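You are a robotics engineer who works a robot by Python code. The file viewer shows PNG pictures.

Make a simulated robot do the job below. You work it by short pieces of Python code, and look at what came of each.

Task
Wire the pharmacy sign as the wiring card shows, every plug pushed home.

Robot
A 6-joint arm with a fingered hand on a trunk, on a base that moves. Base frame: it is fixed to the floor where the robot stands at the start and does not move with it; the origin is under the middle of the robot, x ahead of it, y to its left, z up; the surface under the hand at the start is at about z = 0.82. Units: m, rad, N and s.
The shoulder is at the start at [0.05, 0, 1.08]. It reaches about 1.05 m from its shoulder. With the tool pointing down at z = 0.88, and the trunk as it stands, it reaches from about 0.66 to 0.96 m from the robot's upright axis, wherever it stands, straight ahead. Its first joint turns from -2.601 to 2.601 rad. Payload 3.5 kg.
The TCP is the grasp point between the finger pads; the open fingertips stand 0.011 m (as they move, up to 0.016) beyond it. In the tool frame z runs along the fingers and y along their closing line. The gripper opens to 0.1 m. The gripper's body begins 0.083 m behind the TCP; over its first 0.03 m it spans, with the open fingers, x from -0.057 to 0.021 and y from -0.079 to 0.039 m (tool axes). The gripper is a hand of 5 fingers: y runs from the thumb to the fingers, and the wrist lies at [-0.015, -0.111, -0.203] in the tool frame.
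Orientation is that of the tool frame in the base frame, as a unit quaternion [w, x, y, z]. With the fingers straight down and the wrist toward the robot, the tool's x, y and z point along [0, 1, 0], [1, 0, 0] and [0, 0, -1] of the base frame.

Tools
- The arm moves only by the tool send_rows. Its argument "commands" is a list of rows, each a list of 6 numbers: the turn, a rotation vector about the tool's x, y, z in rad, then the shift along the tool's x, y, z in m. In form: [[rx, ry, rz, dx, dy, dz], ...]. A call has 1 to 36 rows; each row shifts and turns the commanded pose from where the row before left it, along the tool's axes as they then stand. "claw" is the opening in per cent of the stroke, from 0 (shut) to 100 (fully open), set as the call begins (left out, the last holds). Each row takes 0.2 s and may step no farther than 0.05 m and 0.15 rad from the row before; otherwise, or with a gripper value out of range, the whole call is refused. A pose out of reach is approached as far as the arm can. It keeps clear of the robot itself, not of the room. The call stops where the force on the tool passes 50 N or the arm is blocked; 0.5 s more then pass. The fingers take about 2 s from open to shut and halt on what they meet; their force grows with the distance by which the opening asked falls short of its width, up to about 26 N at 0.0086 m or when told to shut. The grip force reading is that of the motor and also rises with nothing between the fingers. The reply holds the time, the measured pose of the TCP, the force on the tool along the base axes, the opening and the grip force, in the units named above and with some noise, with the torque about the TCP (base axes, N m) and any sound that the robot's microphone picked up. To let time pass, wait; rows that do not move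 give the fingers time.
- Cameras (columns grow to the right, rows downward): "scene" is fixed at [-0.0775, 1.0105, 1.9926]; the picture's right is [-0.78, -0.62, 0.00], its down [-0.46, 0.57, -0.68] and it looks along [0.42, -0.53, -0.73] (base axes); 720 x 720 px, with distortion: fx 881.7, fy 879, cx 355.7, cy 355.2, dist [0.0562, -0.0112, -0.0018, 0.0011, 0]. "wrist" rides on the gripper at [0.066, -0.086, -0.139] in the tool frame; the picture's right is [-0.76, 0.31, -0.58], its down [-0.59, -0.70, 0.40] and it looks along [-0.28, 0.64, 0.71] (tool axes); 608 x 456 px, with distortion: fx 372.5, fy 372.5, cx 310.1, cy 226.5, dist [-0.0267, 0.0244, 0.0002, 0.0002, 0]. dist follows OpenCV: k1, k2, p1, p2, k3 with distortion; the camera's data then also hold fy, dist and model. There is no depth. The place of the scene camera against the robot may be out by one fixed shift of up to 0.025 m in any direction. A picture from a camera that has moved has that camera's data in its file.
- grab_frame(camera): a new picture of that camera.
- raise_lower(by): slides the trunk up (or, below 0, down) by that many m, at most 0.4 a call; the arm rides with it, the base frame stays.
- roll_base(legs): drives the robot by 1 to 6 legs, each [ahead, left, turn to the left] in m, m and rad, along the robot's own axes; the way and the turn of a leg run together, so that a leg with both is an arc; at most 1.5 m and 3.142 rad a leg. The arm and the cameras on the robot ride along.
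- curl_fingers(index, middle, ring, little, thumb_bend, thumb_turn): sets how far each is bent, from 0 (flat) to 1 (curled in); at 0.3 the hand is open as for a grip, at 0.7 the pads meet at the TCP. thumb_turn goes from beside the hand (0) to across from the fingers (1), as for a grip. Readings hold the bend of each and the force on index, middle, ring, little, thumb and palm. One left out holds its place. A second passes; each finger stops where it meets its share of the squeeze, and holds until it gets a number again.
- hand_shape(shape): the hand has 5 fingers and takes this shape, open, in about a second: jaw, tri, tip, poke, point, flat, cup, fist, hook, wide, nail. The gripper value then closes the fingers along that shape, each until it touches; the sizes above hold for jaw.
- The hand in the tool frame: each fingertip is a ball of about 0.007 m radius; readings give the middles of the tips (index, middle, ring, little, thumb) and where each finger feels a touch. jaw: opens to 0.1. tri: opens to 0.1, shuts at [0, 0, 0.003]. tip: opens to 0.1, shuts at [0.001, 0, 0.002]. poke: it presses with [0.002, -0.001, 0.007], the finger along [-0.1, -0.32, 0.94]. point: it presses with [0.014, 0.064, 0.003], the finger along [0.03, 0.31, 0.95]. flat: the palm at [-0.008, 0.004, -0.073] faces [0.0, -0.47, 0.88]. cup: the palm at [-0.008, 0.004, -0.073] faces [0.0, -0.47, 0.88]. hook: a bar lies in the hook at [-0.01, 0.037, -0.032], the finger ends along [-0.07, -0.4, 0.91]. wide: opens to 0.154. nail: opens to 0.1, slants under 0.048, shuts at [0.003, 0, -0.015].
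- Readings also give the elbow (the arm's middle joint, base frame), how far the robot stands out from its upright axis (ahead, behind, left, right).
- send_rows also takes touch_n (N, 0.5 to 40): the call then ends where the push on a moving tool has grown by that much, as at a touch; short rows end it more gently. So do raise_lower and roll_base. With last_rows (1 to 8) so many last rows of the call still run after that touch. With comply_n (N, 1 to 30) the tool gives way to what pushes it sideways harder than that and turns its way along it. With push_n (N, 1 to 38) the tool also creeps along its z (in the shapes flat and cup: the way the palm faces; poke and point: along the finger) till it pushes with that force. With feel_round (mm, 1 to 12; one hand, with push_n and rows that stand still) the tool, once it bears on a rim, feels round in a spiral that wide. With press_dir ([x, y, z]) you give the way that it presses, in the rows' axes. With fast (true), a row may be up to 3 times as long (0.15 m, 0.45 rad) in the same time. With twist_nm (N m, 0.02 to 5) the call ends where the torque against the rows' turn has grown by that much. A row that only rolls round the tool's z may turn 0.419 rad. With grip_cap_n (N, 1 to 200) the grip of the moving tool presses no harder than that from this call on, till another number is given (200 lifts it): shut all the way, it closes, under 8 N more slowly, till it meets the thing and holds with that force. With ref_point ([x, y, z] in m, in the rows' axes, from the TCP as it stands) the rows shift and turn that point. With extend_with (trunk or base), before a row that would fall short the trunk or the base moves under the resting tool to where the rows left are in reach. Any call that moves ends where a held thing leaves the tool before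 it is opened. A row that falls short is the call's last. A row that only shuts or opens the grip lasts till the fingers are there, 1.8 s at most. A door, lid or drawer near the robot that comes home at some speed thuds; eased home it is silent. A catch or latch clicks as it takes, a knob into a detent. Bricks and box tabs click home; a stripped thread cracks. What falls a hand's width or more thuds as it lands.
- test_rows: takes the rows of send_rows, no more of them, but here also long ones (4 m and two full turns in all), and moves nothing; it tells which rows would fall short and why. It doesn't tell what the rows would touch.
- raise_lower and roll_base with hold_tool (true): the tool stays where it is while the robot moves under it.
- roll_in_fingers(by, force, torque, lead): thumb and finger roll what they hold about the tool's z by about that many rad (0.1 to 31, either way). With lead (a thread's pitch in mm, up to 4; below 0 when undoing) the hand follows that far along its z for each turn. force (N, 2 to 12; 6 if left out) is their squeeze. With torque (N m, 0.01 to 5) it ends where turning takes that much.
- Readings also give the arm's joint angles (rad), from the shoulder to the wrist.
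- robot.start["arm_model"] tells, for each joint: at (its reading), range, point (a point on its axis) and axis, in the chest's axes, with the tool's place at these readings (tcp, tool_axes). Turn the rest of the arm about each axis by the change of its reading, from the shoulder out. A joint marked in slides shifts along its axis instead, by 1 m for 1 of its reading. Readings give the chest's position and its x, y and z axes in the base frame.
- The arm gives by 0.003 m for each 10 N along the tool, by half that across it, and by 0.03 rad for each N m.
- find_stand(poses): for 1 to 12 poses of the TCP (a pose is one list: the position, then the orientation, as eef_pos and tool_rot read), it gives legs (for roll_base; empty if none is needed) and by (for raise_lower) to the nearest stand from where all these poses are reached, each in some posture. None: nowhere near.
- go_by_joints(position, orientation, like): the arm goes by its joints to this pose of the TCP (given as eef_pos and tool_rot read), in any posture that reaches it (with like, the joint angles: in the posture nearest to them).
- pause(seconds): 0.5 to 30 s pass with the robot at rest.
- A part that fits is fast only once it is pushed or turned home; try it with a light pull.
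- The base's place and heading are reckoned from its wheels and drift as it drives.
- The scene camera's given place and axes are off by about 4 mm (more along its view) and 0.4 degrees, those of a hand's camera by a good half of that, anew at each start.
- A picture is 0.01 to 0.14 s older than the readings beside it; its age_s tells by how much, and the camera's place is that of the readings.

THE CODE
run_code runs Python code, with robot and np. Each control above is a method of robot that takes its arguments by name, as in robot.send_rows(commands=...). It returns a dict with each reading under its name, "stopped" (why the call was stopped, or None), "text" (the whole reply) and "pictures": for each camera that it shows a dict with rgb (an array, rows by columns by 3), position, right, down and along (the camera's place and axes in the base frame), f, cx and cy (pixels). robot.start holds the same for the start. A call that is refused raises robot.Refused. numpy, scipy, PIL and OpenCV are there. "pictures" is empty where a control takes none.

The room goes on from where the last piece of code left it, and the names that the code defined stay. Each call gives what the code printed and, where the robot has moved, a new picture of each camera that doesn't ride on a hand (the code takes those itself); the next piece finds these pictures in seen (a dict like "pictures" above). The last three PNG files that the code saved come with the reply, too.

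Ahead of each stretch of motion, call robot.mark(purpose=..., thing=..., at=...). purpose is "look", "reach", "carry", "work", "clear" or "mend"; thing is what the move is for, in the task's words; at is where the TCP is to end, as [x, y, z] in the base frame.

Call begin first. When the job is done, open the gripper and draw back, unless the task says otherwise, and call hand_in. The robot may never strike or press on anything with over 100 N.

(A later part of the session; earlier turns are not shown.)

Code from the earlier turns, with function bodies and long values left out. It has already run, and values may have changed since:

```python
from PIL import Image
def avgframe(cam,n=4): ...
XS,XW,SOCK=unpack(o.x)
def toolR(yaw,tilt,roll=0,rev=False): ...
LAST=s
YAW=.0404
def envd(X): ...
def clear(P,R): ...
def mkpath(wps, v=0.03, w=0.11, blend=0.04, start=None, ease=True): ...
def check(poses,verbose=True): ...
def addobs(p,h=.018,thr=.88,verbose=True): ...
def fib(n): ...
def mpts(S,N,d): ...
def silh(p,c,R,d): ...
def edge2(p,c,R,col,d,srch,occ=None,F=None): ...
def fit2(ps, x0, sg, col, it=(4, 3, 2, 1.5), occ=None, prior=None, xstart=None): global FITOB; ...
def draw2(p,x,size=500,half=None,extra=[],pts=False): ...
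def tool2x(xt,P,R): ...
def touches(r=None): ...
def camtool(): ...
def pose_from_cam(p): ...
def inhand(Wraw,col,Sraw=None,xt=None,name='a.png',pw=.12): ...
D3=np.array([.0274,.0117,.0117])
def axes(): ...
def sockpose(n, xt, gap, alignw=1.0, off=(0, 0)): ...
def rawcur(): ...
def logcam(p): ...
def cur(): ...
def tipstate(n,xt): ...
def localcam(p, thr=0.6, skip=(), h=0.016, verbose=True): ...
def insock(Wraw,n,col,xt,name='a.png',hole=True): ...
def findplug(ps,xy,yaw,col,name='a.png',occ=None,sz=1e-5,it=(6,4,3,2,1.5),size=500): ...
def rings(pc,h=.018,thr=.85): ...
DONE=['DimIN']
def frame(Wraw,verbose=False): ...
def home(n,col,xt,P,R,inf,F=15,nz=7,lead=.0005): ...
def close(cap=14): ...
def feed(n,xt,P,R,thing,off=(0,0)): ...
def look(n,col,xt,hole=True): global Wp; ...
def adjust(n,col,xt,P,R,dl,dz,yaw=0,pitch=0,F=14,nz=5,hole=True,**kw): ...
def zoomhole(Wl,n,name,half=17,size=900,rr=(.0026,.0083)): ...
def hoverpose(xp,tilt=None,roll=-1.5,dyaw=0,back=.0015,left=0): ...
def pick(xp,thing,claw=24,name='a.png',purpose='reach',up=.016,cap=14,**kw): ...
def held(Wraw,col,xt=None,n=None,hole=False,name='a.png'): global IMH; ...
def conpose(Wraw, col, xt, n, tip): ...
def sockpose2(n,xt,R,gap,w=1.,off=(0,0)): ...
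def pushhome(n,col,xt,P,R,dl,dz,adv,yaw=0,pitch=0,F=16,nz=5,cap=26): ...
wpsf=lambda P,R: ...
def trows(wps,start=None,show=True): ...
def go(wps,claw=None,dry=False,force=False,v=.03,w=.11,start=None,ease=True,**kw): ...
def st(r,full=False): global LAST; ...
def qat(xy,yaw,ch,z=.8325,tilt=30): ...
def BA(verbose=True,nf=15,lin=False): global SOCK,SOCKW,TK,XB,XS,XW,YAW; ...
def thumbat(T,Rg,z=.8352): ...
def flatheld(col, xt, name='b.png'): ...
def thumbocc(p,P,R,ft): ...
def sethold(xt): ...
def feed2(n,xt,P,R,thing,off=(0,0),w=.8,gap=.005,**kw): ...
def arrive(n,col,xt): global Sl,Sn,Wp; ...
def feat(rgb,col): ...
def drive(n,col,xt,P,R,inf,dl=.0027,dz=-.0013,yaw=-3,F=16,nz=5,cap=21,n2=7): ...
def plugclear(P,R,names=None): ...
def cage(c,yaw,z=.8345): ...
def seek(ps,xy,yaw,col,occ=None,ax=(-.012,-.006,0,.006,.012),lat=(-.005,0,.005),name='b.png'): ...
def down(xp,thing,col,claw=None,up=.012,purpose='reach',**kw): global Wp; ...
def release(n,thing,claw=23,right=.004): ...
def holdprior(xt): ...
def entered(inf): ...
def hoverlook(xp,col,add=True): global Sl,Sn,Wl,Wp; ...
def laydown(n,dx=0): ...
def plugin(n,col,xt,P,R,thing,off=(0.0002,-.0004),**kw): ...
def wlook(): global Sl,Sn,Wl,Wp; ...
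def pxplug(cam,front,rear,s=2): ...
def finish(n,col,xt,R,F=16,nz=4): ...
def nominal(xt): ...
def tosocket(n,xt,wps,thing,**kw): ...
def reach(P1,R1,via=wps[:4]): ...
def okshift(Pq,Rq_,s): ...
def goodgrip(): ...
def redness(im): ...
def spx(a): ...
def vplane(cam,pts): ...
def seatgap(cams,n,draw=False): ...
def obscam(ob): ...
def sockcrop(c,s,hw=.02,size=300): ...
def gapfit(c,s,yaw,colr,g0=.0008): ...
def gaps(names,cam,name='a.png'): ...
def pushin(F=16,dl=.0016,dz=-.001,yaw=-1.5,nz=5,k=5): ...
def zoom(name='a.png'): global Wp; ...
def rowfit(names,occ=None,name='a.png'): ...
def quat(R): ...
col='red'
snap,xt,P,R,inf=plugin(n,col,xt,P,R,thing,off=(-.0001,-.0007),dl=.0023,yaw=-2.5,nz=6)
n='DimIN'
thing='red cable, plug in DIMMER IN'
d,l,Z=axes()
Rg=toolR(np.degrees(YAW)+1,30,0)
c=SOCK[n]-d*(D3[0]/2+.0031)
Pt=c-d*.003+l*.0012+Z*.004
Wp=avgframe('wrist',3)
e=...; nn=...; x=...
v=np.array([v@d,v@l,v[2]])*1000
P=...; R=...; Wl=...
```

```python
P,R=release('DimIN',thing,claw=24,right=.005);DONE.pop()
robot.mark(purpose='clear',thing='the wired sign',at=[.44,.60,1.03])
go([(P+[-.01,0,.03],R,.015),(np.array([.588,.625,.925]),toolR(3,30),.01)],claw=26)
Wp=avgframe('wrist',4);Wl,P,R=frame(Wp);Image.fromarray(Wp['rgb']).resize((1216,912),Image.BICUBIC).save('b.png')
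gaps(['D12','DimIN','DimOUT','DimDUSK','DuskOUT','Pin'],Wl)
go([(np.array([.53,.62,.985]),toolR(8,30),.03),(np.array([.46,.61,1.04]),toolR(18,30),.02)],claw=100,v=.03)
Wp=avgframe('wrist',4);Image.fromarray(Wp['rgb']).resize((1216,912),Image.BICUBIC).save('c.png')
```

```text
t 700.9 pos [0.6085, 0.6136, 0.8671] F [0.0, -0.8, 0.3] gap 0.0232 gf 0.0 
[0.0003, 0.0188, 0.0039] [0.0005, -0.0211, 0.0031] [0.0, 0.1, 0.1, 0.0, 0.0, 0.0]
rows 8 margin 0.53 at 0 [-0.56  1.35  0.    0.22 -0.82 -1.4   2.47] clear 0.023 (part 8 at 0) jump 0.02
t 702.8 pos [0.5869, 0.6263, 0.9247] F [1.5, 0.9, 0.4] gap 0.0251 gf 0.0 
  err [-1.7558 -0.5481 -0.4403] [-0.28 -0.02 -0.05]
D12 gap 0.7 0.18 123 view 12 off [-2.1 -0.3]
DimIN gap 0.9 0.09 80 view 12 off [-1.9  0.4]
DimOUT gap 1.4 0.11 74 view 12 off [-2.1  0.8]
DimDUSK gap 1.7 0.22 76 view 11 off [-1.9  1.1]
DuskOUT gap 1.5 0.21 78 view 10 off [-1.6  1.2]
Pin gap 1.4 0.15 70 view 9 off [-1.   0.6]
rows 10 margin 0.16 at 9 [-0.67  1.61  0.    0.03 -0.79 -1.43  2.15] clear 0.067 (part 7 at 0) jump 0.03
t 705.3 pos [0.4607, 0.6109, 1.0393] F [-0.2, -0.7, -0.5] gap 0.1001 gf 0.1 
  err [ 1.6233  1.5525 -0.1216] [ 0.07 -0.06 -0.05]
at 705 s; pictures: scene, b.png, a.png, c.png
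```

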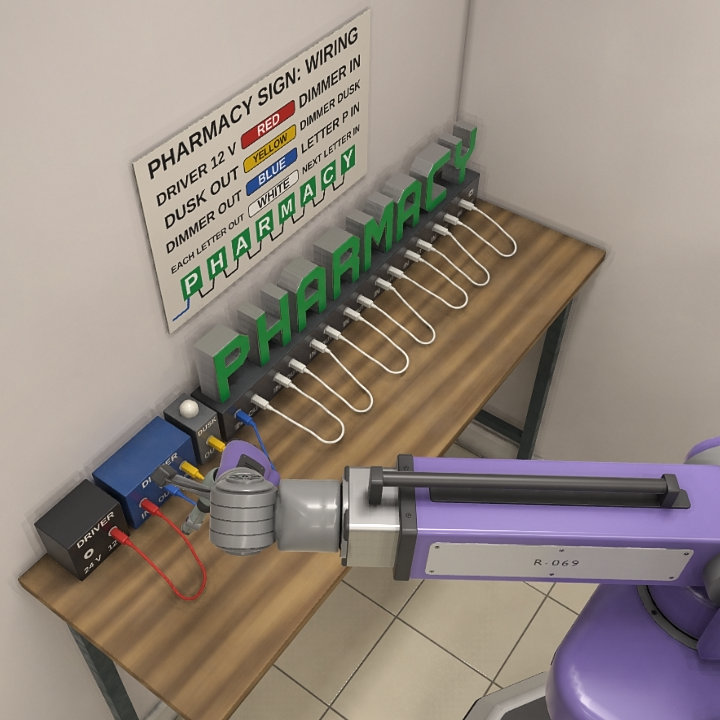

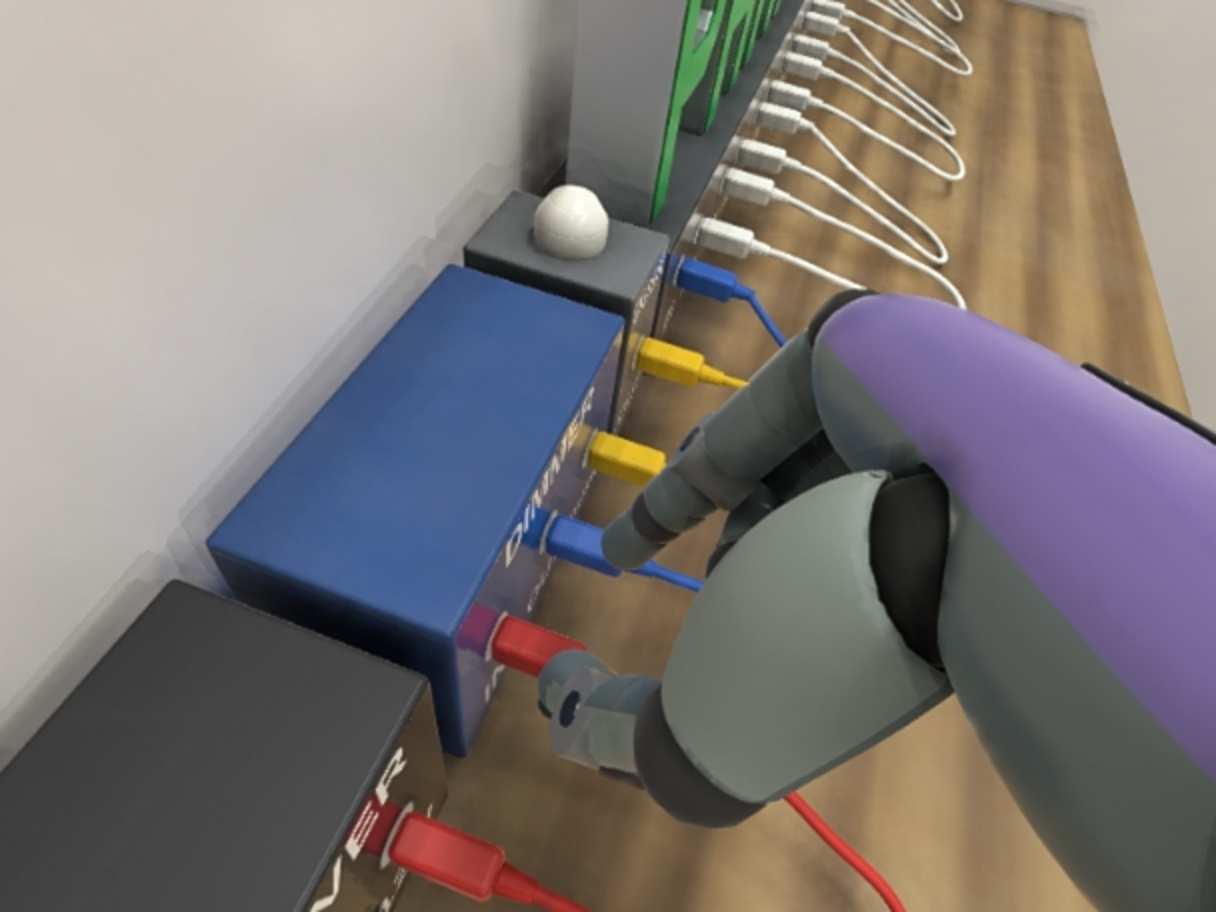

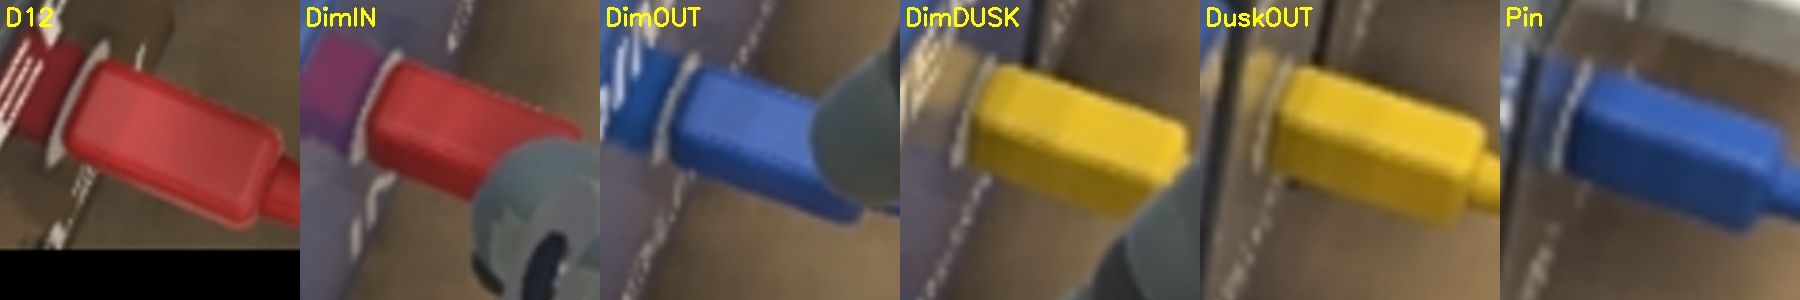

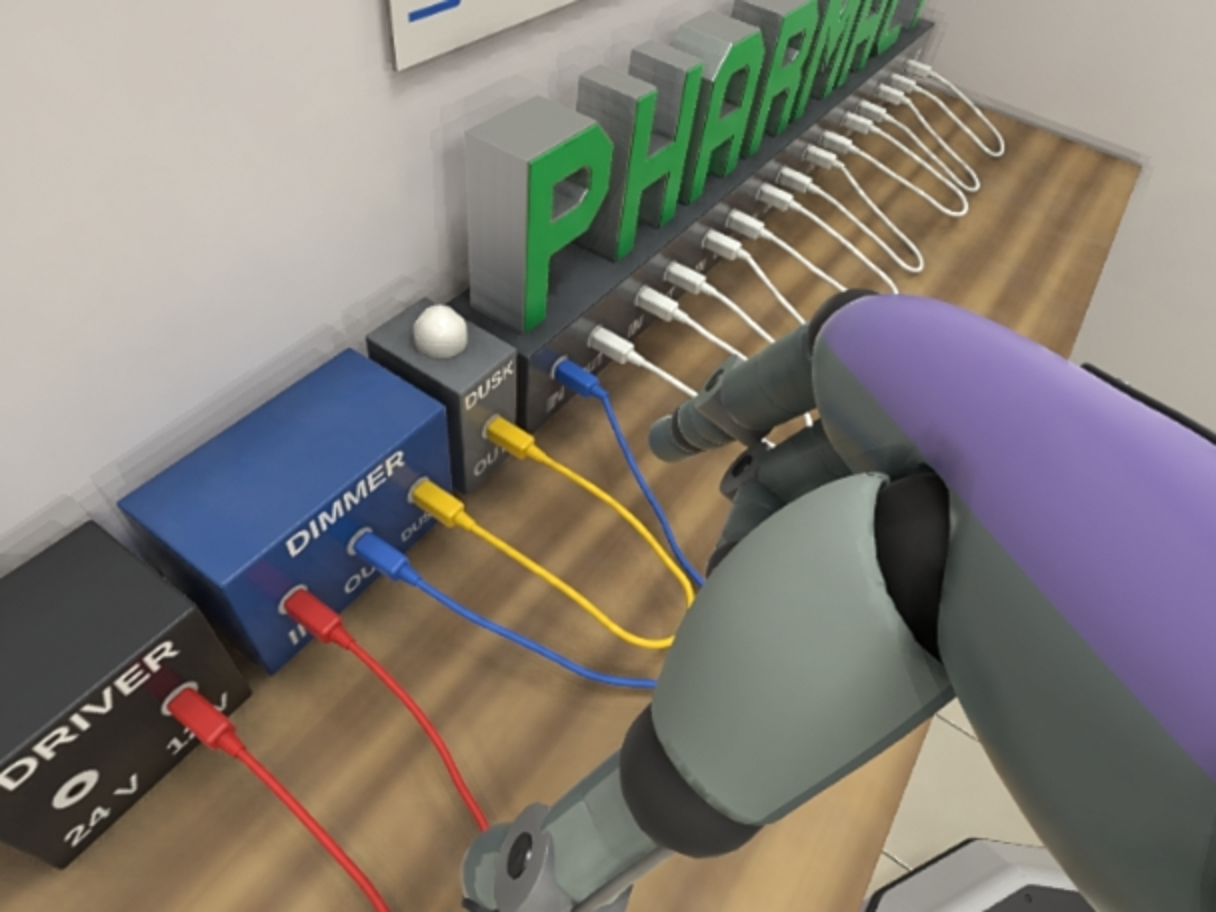

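```python
Sn=avgframe('scene',6);S00=robot.start['pictures']['scene']['rgb']
Image.fromarray(np.hstack([np.array(S00)[0:640,0:620],Sn['rgb'][0:640,0:620]])).save('a.png')
Image.fromarray(Sn['rgb'][0:340,120:390]).resize((810,1020),Image.BICUBIC).save('b.png')
print(sorted(set(SOCK)-set(DONE)),len(set(DONE)),LAST['ft_force'],LAST['finger_gap'])
```

```text
['D24', 'Yout'] 20 [-0.2, -0.7, -0.5] 0.1001
at 705 s; pictures: a.png, b.png
```

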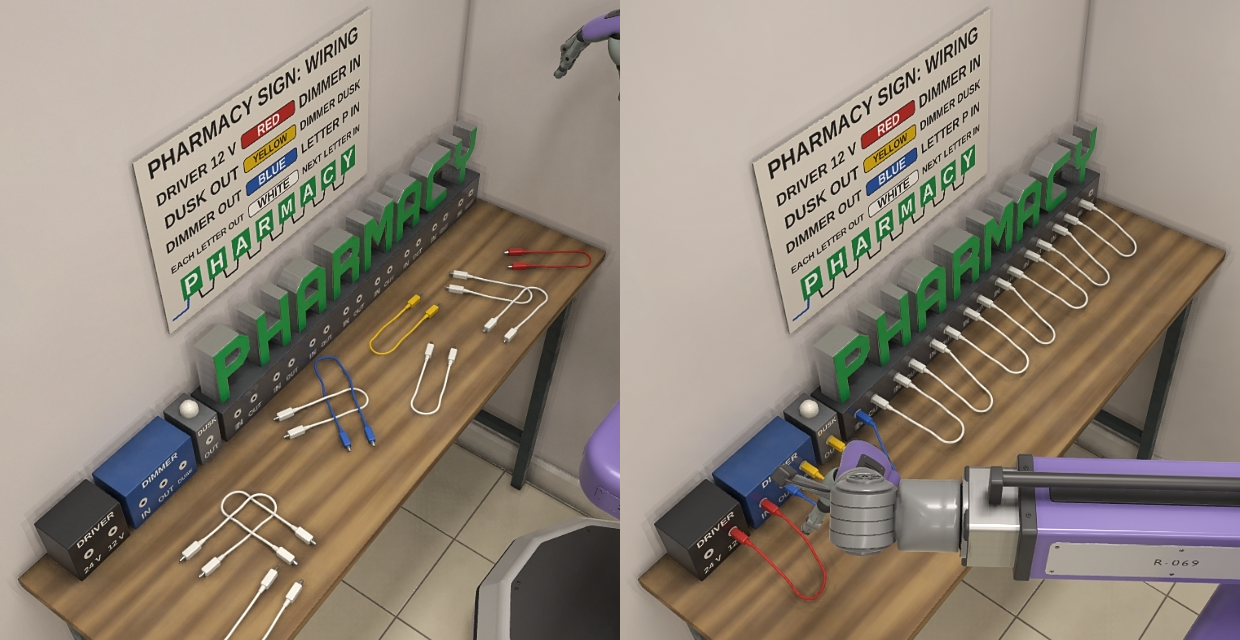

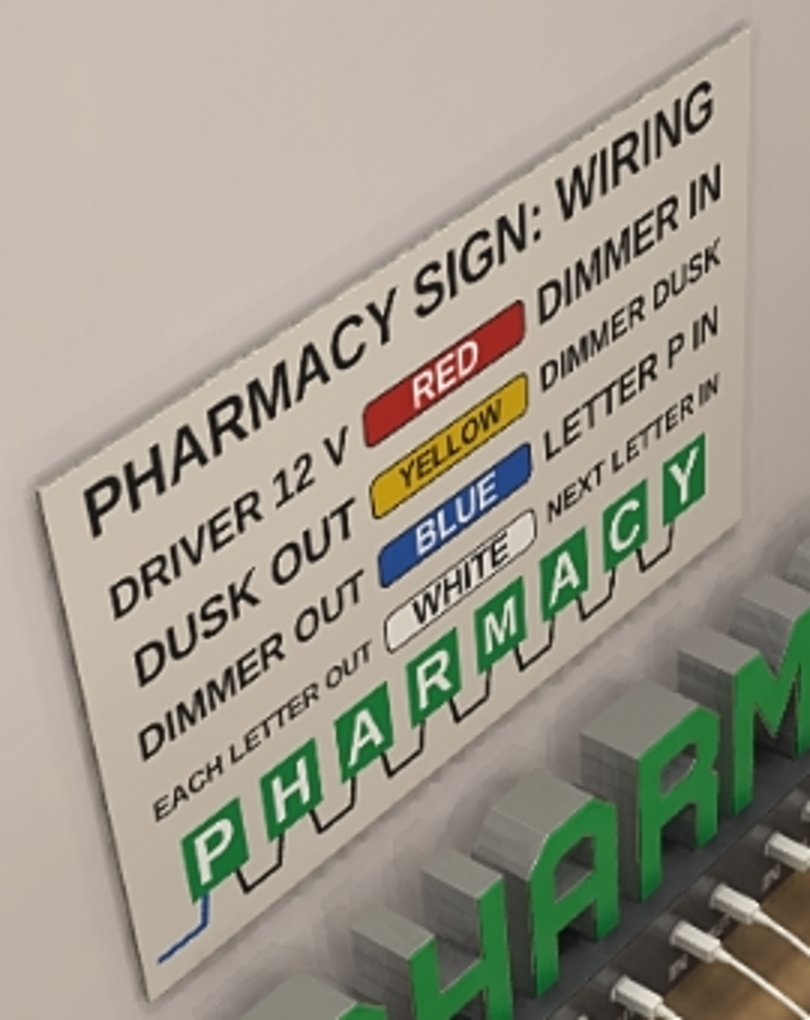

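Request:
hand_in()

```text
Handed in.
```

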